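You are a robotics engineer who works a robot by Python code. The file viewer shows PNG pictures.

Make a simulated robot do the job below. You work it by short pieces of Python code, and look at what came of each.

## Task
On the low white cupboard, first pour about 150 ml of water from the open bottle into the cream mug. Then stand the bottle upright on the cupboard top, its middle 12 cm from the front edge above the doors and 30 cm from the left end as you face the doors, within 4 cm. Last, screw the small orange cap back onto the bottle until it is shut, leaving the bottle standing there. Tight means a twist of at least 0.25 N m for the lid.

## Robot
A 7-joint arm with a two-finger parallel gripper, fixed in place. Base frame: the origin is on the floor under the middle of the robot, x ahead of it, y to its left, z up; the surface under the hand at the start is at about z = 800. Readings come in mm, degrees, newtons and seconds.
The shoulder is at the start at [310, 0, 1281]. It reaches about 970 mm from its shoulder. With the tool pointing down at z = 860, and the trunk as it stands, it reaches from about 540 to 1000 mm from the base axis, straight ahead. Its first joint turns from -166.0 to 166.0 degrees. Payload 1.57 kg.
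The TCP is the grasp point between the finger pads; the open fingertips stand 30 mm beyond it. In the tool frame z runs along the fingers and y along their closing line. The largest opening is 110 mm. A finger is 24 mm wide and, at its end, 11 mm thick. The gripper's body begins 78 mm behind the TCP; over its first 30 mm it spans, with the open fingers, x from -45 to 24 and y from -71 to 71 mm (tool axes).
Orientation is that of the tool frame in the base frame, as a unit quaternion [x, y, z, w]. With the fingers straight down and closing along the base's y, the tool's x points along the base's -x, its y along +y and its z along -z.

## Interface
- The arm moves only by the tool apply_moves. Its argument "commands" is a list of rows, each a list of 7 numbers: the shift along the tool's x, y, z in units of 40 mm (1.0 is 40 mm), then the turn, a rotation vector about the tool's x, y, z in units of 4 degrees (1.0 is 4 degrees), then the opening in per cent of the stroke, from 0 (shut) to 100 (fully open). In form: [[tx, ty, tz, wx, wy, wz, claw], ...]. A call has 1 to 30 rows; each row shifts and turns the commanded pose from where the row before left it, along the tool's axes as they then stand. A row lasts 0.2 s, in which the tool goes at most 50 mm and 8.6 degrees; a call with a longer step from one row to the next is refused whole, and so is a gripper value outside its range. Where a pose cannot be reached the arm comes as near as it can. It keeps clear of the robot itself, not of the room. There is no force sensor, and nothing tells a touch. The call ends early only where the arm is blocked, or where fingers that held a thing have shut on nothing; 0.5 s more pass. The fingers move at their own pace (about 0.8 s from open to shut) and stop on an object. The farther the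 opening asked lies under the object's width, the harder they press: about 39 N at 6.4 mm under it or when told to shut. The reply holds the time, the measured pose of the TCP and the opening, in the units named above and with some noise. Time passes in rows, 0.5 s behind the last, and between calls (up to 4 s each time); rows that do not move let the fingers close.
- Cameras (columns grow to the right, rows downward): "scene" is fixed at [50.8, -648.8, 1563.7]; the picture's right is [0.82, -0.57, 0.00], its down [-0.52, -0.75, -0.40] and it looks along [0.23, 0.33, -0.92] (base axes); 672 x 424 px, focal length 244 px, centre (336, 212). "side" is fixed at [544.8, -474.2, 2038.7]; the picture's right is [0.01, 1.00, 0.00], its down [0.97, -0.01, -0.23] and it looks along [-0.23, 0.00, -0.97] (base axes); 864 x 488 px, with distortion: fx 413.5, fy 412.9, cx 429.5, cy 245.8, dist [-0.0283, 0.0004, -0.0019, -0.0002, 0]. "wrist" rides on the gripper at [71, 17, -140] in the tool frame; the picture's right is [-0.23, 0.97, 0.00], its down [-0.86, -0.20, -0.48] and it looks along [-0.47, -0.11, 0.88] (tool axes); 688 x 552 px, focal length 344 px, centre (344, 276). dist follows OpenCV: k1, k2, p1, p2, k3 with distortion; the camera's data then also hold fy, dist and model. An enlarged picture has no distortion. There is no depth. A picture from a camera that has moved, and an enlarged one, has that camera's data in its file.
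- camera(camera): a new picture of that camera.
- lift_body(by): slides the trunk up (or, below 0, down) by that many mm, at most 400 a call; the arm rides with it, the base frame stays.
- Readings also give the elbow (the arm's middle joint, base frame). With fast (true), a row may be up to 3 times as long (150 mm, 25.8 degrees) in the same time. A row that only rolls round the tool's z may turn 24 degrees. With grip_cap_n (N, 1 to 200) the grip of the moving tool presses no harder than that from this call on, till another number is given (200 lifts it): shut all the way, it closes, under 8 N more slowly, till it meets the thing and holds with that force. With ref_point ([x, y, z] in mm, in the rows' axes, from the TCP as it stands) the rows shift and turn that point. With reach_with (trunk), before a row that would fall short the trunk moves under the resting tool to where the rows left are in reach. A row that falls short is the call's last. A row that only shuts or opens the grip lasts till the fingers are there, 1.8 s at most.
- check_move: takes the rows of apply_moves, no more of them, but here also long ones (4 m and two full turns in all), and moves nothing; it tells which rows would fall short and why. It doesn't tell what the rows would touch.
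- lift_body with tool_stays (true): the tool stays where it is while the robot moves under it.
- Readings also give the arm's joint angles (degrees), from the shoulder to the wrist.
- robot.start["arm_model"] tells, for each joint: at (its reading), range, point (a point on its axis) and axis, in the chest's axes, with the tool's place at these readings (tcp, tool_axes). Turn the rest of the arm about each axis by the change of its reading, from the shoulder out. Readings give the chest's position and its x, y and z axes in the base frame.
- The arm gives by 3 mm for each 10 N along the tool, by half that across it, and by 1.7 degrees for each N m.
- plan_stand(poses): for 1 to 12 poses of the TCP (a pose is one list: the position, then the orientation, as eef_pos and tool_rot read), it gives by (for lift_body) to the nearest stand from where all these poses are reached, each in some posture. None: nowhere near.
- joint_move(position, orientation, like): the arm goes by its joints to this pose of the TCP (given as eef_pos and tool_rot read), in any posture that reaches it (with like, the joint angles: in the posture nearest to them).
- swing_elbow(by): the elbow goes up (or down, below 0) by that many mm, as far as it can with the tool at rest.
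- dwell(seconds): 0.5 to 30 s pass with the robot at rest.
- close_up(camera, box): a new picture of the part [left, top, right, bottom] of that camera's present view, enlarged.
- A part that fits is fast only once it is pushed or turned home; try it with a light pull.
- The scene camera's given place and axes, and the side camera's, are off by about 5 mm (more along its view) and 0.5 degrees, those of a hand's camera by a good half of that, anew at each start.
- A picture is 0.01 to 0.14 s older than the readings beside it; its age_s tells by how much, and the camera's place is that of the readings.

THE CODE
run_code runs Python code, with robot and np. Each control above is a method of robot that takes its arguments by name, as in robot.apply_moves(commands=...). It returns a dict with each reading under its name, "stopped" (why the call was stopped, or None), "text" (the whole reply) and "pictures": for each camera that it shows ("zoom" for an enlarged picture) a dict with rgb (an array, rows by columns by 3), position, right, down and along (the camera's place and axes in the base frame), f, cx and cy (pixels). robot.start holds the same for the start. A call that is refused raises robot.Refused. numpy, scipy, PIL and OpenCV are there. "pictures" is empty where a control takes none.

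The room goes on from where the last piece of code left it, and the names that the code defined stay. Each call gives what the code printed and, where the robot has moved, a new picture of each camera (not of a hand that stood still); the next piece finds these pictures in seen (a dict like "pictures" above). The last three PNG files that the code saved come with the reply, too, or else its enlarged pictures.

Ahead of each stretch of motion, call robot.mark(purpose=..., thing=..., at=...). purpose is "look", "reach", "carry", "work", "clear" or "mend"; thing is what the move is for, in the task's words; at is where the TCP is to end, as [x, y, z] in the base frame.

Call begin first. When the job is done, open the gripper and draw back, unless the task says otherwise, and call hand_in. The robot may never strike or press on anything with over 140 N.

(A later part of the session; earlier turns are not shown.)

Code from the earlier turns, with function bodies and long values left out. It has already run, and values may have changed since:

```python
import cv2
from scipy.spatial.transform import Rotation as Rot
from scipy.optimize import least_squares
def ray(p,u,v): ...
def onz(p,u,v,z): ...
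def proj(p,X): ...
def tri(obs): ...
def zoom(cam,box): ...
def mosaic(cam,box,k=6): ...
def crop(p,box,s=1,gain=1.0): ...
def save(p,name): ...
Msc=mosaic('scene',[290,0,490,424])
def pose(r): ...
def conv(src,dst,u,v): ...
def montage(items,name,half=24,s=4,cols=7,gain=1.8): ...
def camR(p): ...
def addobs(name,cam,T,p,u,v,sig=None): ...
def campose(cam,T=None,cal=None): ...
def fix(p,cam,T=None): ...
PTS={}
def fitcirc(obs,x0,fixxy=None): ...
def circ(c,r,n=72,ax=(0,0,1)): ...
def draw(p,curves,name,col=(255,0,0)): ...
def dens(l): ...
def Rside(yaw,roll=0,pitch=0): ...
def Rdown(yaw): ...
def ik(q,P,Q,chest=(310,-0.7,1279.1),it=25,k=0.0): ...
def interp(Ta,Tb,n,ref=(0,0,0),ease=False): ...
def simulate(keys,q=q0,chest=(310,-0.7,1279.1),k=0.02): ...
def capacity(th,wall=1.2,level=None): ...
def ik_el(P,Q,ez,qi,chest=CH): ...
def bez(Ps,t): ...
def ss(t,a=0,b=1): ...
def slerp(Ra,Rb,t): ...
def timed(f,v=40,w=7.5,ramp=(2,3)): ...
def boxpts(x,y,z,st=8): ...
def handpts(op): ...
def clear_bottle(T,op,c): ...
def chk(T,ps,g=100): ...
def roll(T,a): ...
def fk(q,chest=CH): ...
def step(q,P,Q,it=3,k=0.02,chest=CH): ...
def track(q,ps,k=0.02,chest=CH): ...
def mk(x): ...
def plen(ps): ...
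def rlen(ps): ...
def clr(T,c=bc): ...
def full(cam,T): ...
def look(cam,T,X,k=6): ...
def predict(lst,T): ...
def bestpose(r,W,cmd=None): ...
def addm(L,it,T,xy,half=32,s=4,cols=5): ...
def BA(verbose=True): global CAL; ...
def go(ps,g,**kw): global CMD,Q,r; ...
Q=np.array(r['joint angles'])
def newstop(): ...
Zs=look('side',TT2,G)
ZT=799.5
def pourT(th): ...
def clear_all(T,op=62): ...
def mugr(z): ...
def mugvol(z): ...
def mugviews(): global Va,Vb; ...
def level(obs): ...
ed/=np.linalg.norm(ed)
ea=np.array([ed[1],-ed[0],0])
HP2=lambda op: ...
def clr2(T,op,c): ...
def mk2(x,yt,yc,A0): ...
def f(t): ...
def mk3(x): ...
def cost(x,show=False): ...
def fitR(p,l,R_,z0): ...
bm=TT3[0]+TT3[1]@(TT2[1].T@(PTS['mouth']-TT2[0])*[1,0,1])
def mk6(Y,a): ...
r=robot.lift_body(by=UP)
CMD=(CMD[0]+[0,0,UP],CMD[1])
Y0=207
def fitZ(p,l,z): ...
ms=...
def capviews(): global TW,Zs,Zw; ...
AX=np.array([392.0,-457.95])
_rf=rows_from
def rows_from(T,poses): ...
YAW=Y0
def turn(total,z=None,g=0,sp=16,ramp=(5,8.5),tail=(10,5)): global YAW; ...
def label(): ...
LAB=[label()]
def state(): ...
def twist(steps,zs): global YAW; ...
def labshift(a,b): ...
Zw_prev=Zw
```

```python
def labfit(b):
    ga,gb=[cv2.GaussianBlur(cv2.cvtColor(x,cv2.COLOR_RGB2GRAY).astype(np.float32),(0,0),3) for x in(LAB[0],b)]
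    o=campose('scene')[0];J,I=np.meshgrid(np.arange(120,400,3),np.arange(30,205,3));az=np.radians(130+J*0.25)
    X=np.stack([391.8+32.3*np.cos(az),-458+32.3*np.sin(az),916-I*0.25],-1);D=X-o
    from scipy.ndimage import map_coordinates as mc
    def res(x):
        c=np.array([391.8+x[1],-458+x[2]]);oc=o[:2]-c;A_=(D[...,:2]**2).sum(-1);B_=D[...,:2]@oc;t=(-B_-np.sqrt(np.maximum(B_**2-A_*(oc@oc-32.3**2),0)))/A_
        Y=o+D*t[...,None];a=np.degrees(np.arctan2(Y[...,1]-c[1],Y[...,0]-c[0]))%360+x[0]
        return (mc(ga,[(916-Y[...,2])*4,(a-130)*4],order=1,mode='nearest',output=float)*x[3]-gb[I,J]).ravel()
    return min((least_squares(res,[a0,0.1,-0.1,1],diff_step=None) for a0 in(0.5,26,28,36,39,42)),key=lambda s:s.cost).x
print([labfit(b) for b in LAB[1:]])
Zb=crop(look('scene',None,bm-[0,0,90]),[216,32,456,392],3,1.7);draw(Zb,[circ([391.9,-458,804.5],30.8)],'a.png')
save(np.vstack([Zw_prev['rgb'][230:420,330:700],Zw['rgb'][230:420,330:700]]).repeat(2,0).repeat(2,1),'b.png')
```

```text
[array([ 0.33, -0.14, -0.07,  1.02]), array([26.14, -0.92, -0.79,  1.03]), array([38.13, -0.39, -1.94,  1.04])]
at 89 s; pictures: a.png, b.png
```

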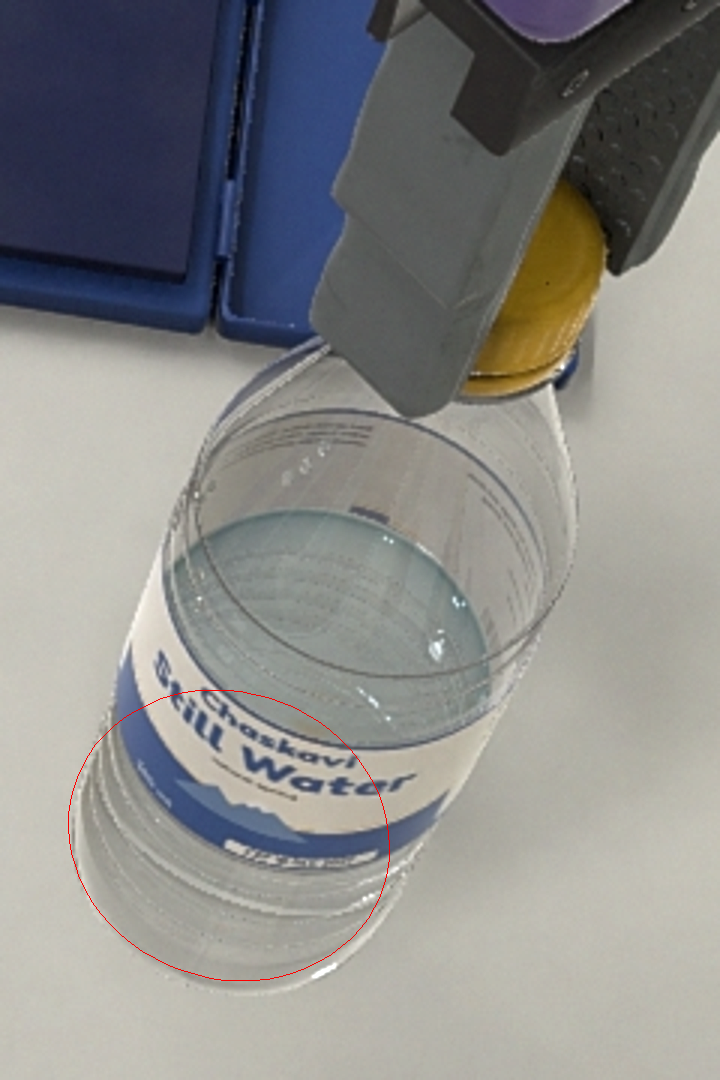

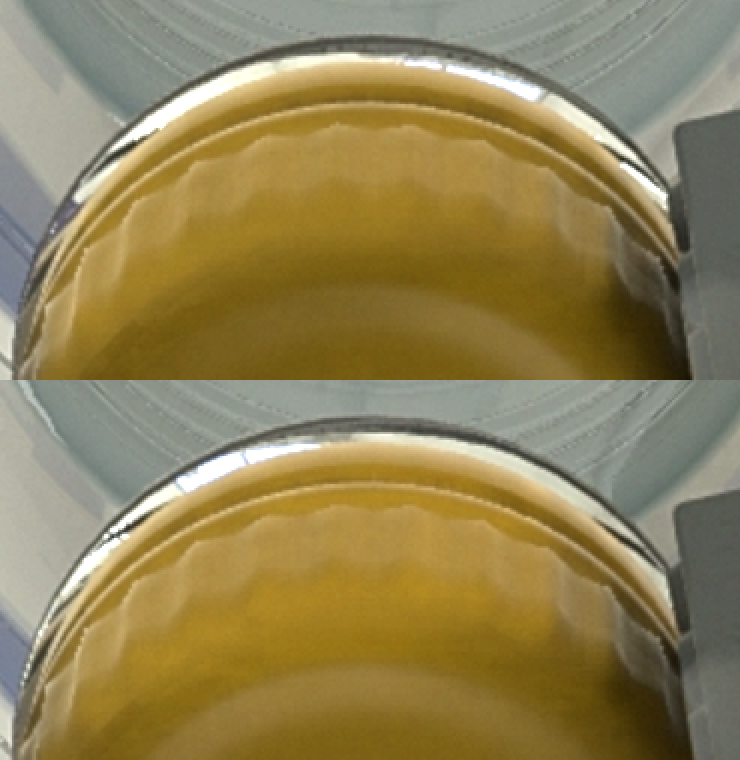

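```python
twist([0.3,1.2,3,3,1.5],[1018,1016.3,1016.3,1016.3,1016.3]);state();print(labfit(LAB[-1]))
```

```text
t 90.2 stopped None pos [ 391.8 -460.2 1032.8] err [-0.2  -2.25 16.5 ] rot err [-0.05  0.57 -1.  ] open 30.4 q [ 33.5  93.5 114.7 108.  -85.3 -65.1 134.4] elbow [608.3, -239.7, 1419.1] chest [311.4, 1.1, 1411.4]
turned 304.0 z 1034.07677447378 [ 391.66 -461.08 1031.83] rot err [-0.02  0.52 -0.9 ] [-0.07  0.41 -0.8 ]
[43.64 -0.23 -2.96  1.05]
at 90 s; pictures: scene, wrist, side, a.png, b.png, c.png
```

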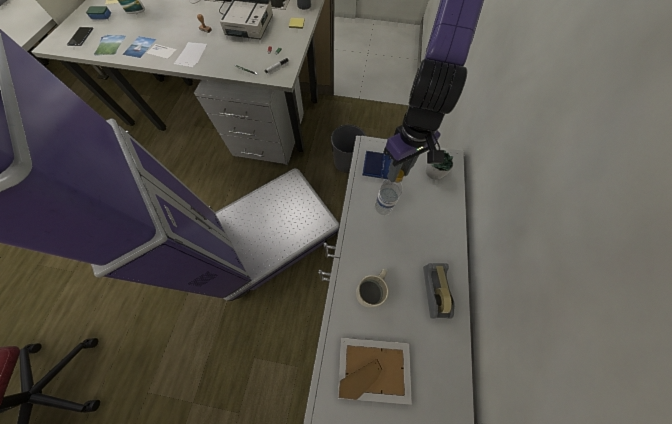

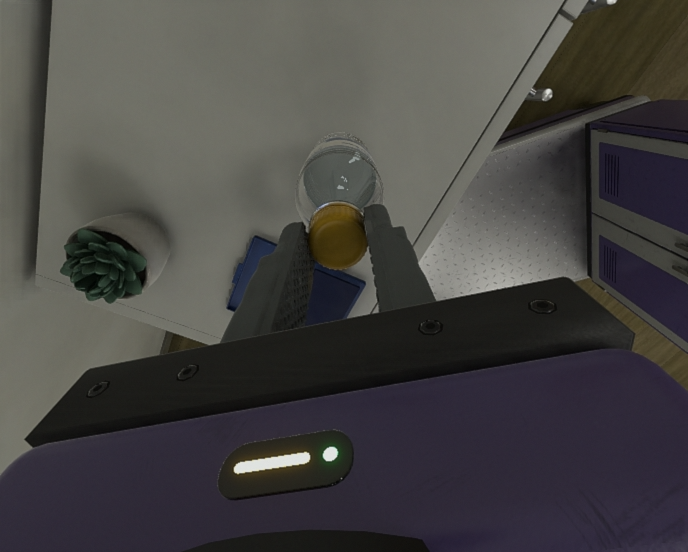

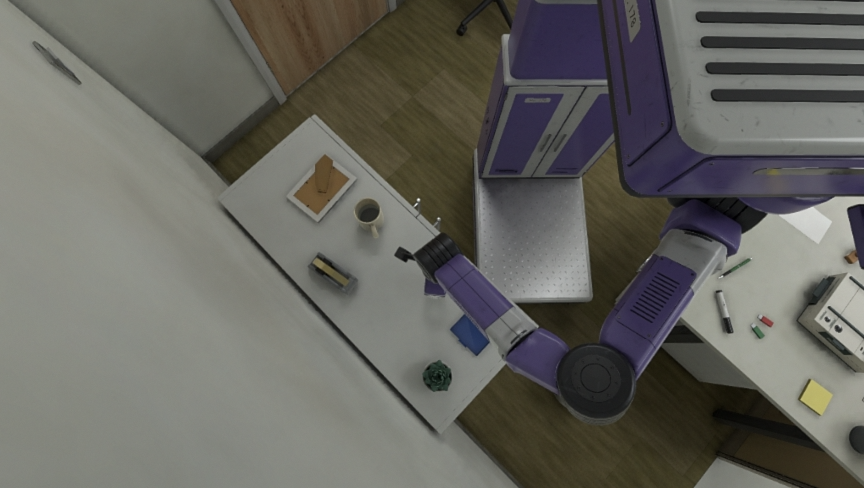

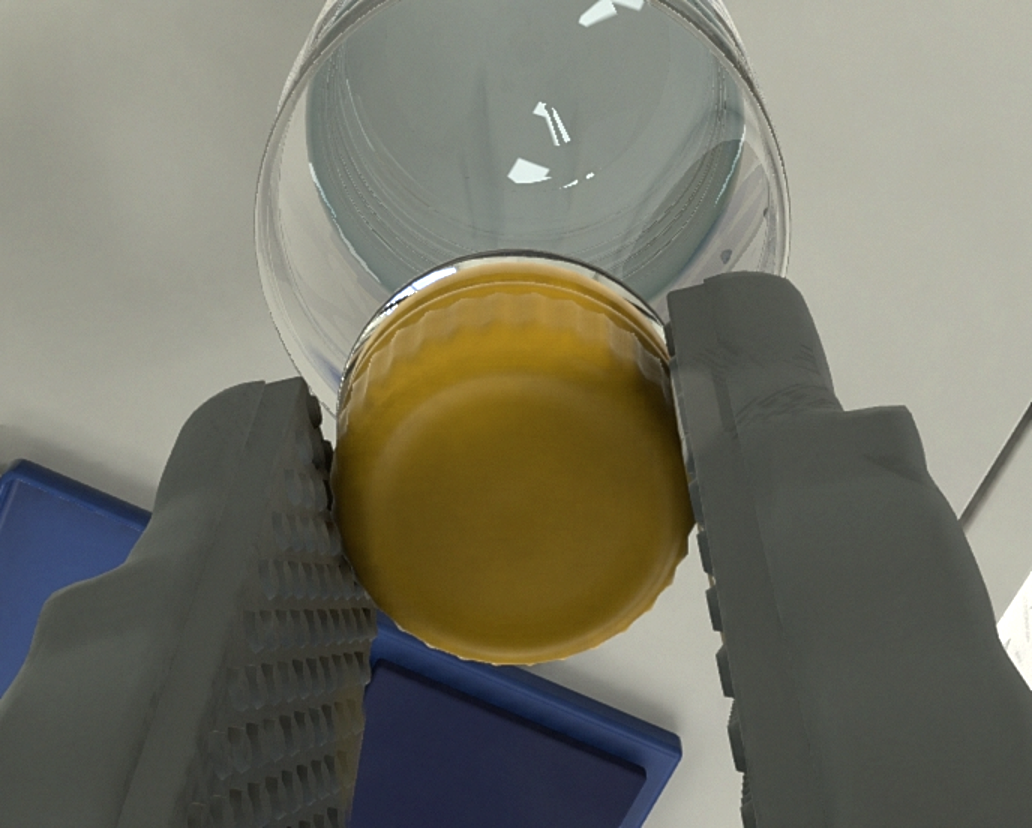

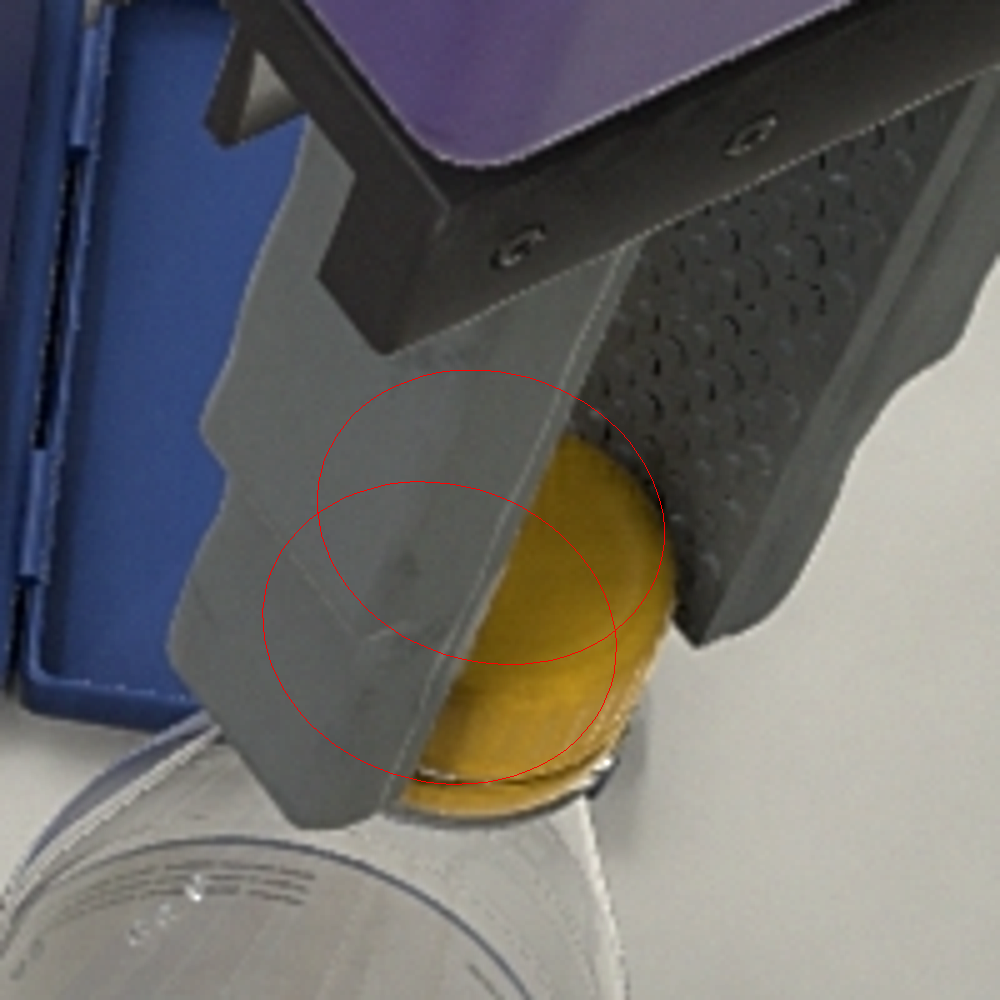

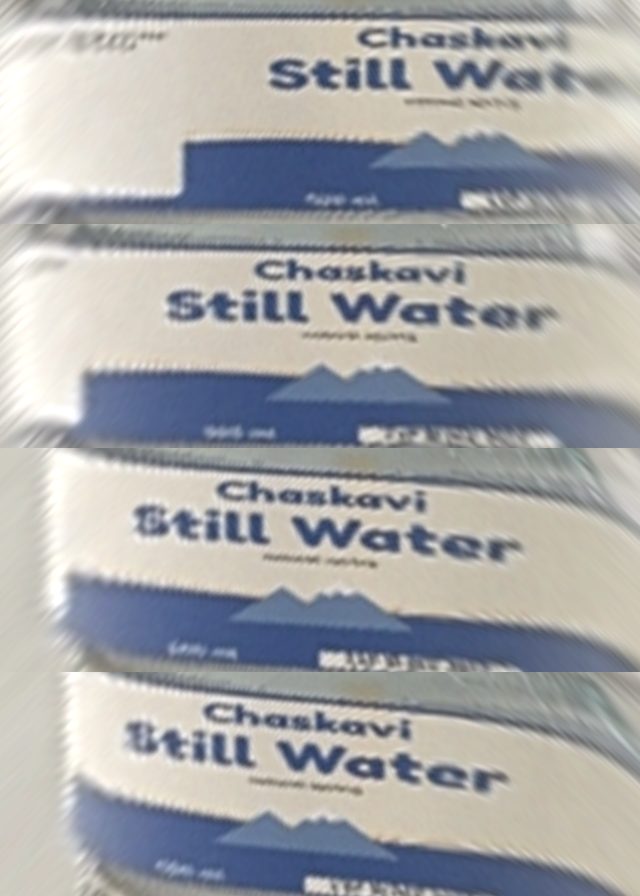

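```python
a=CMD[0].copy();R=CMD[1];b=np.array([391.7,-460.8,1033.6]);END=b+[0,60,125]
P7=[(a+(b-a)*s,R) for s in(0.25,0.55,0.85,1)]+[(b,R)]
P8=timed(lambda t:(bez([b,b+[0,0,80],END],t),R),35,8,ramp=(2,2))
c=chk(CMD,P7+P8);print(c);assert c.startswith('every')
robot.mark(purpose='clear',thing='capped bottle',at=[float(x) for x in END])
go(P7,[0,0,0,0,55]);assert r['opening']>50
go(P8,100)
Ea=crop(look('scene',None,bm-[0,0,90]),[216,32,456,392],3,1.7);save(Ea,'a.png')
Eb=crop(look('scene',None,bm+[0,0,0]),[276,152,396,272],7,1.7);save(Eb,'b.png')
Mend=mosaic('scene',[290,0,490,424]);save(np.hstack([crop(m,[0,700,1200,2544],0.55,1.5)['rgb'] for m in(Msc,Mend)]),'c.png')
x=labfit(label());cen=np.array([391.8+x[1],-458+x[2],ZT]);print(x,'from left',(cen-PTS['topFL'])@ea,'from top edge',(cen-PTS['topFL'])@ed,'from door face',(cen-PTS['doorFL'])@ed)
```

```text
every row is in reach
t 91.6 stopped None pos [ 392.4 -461.  1034.2] err [ 0.7 -0.2  0.6] rot err [ 0.01  0.16 -0.03] open 60.2 q [ 34.5  95.7 116.  108.4 -87.  -63.6 134.7] elbow [603.3, -245.5, 1430.5] chest [310.1, -1.5, 1408.5]
t 93.9 stopped None pos [ 392.  -401.7 1159.1] err [ 0.3 -0.9  0.5] rot err [-0.08  0.09  0.06] open 110.0 q [ 24.7 107.9 104.  123.7 -97.8 -68.8 132.4] elbow [627.9, -183.0, 1518.1] chest [310.6, 0.5, 1410.4]
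[44.68 -0.46 -1.66  1.03] from left 296.7388679927663 from top edge 115.58051388057459 from door face 135.68064781873593
at 94 s; pictures: scene, wrist, side, a.png, b.png, c.png
```

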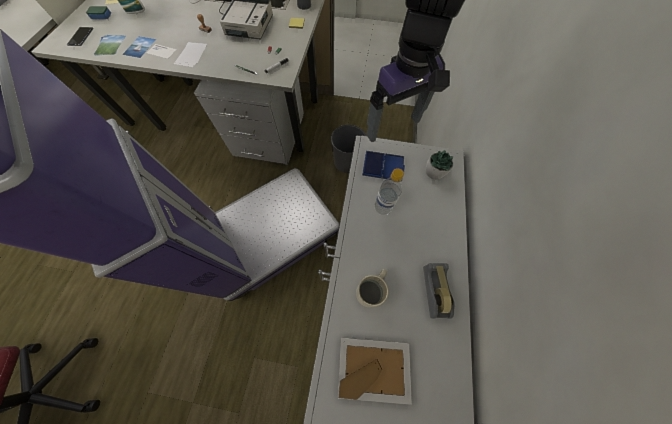

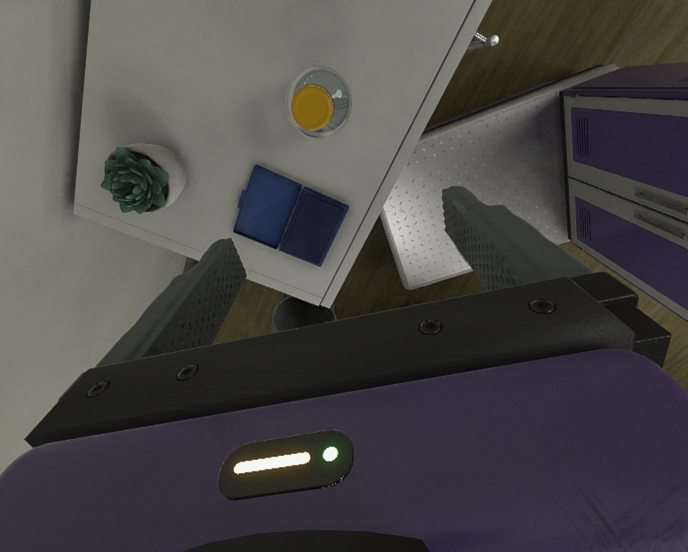

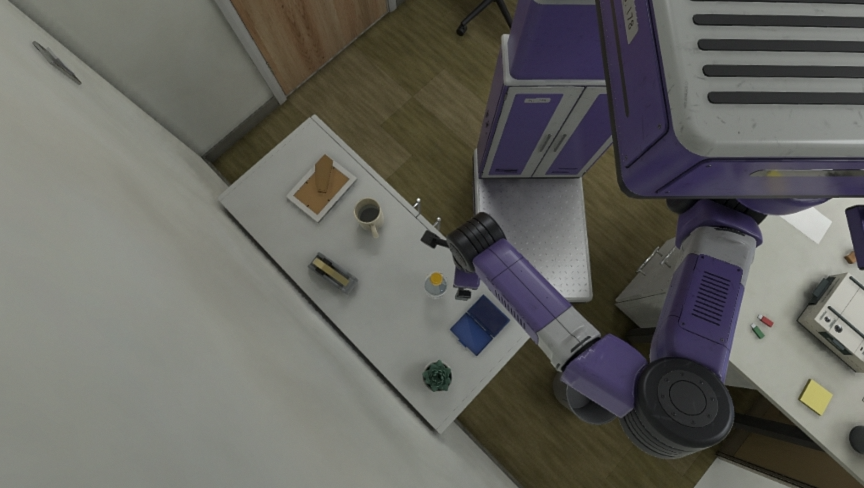

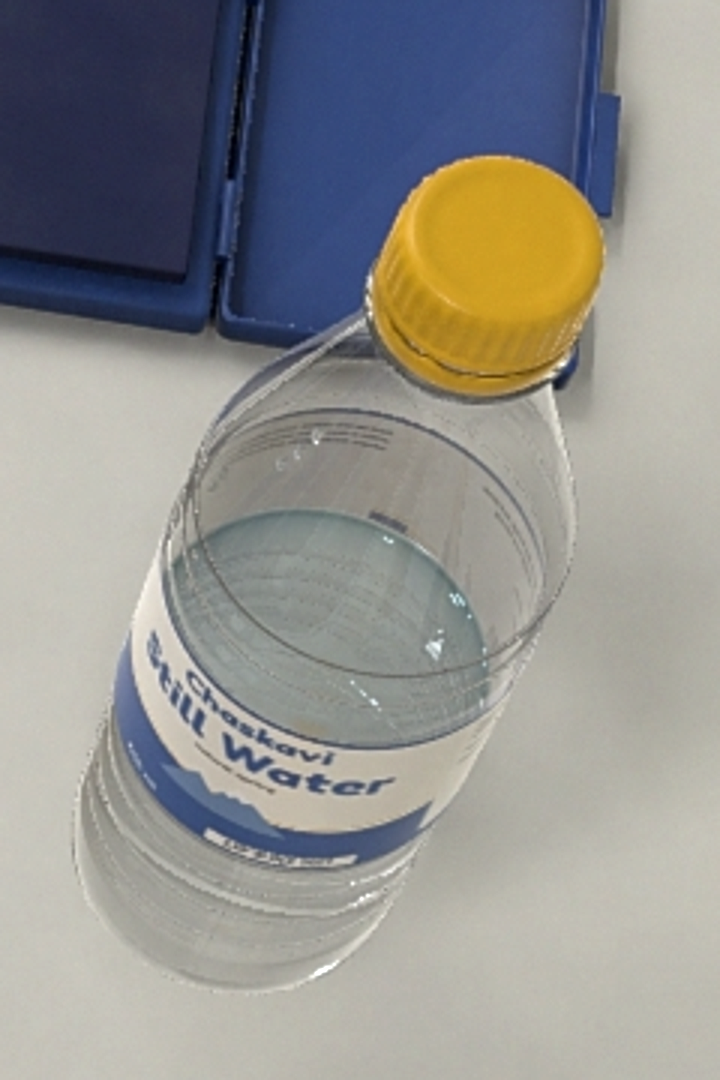

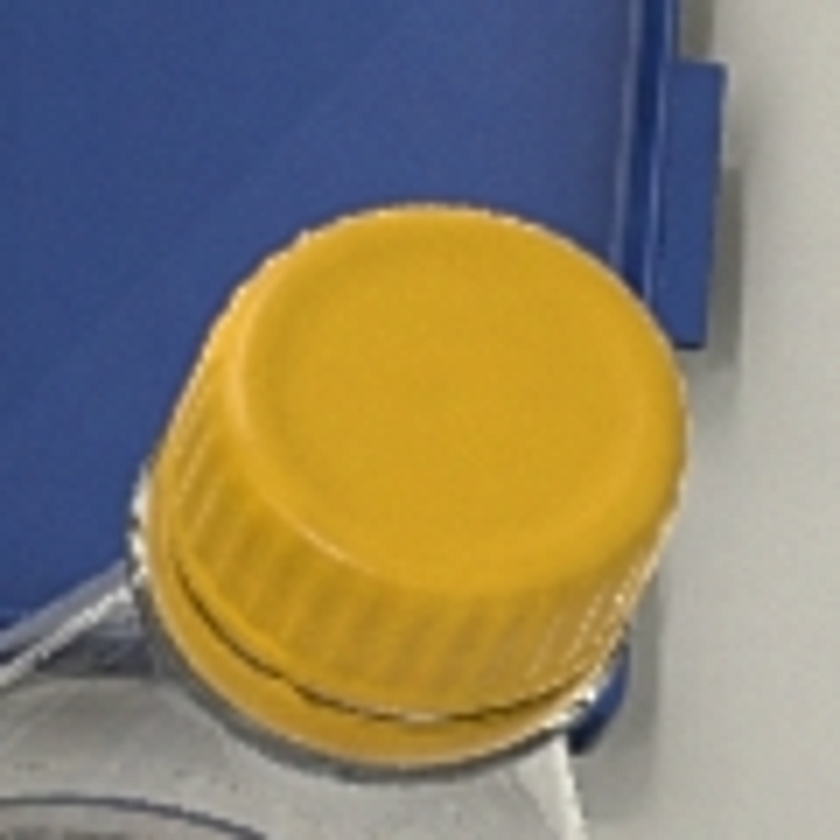

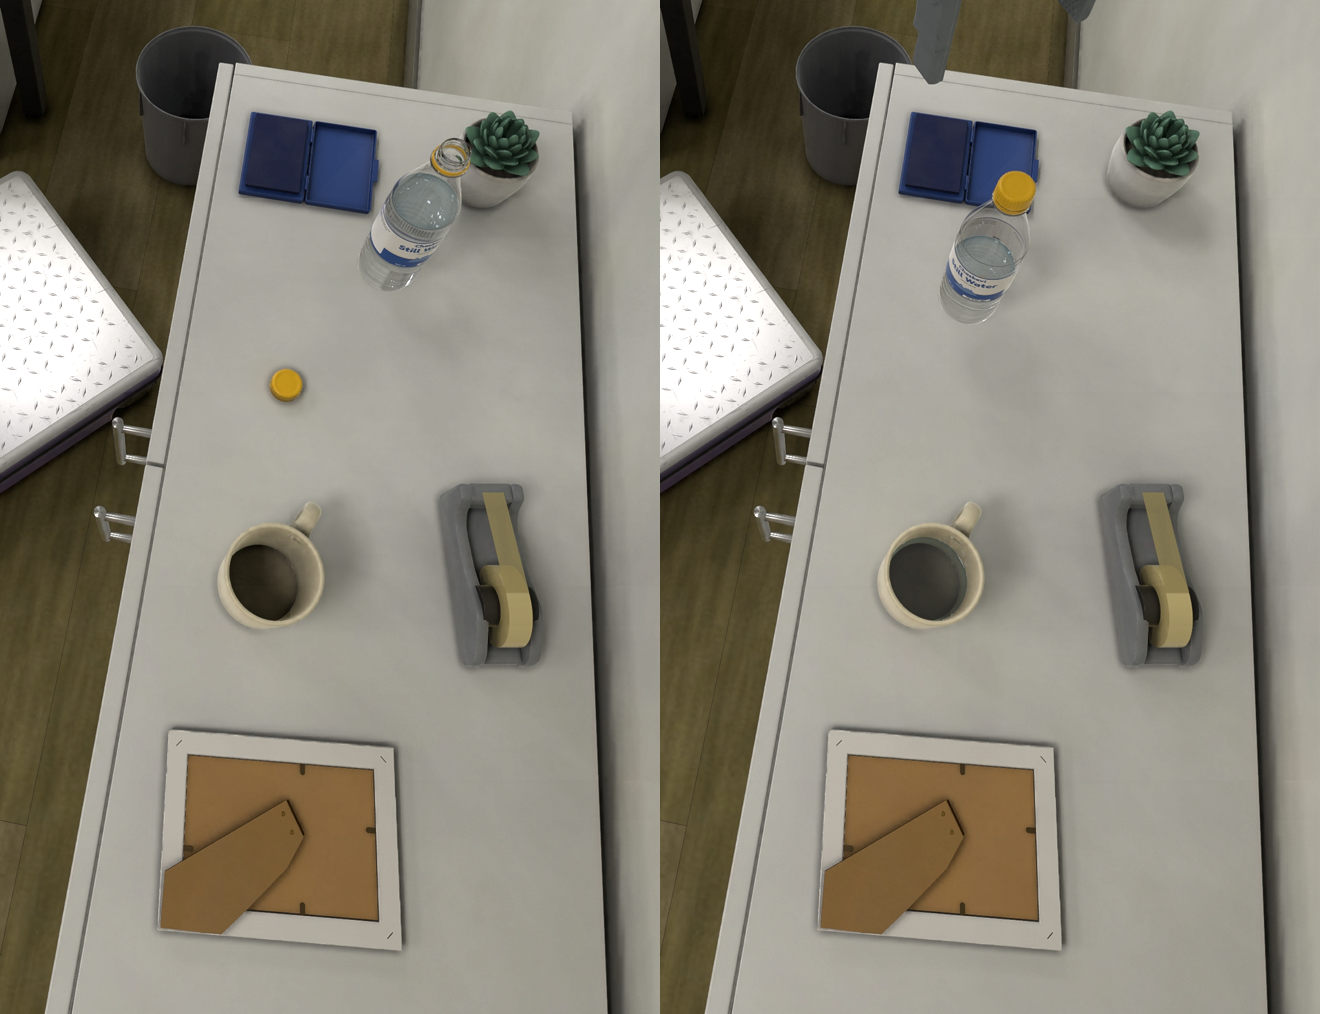

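Request:
hand_in()

```text
Handed in.
```

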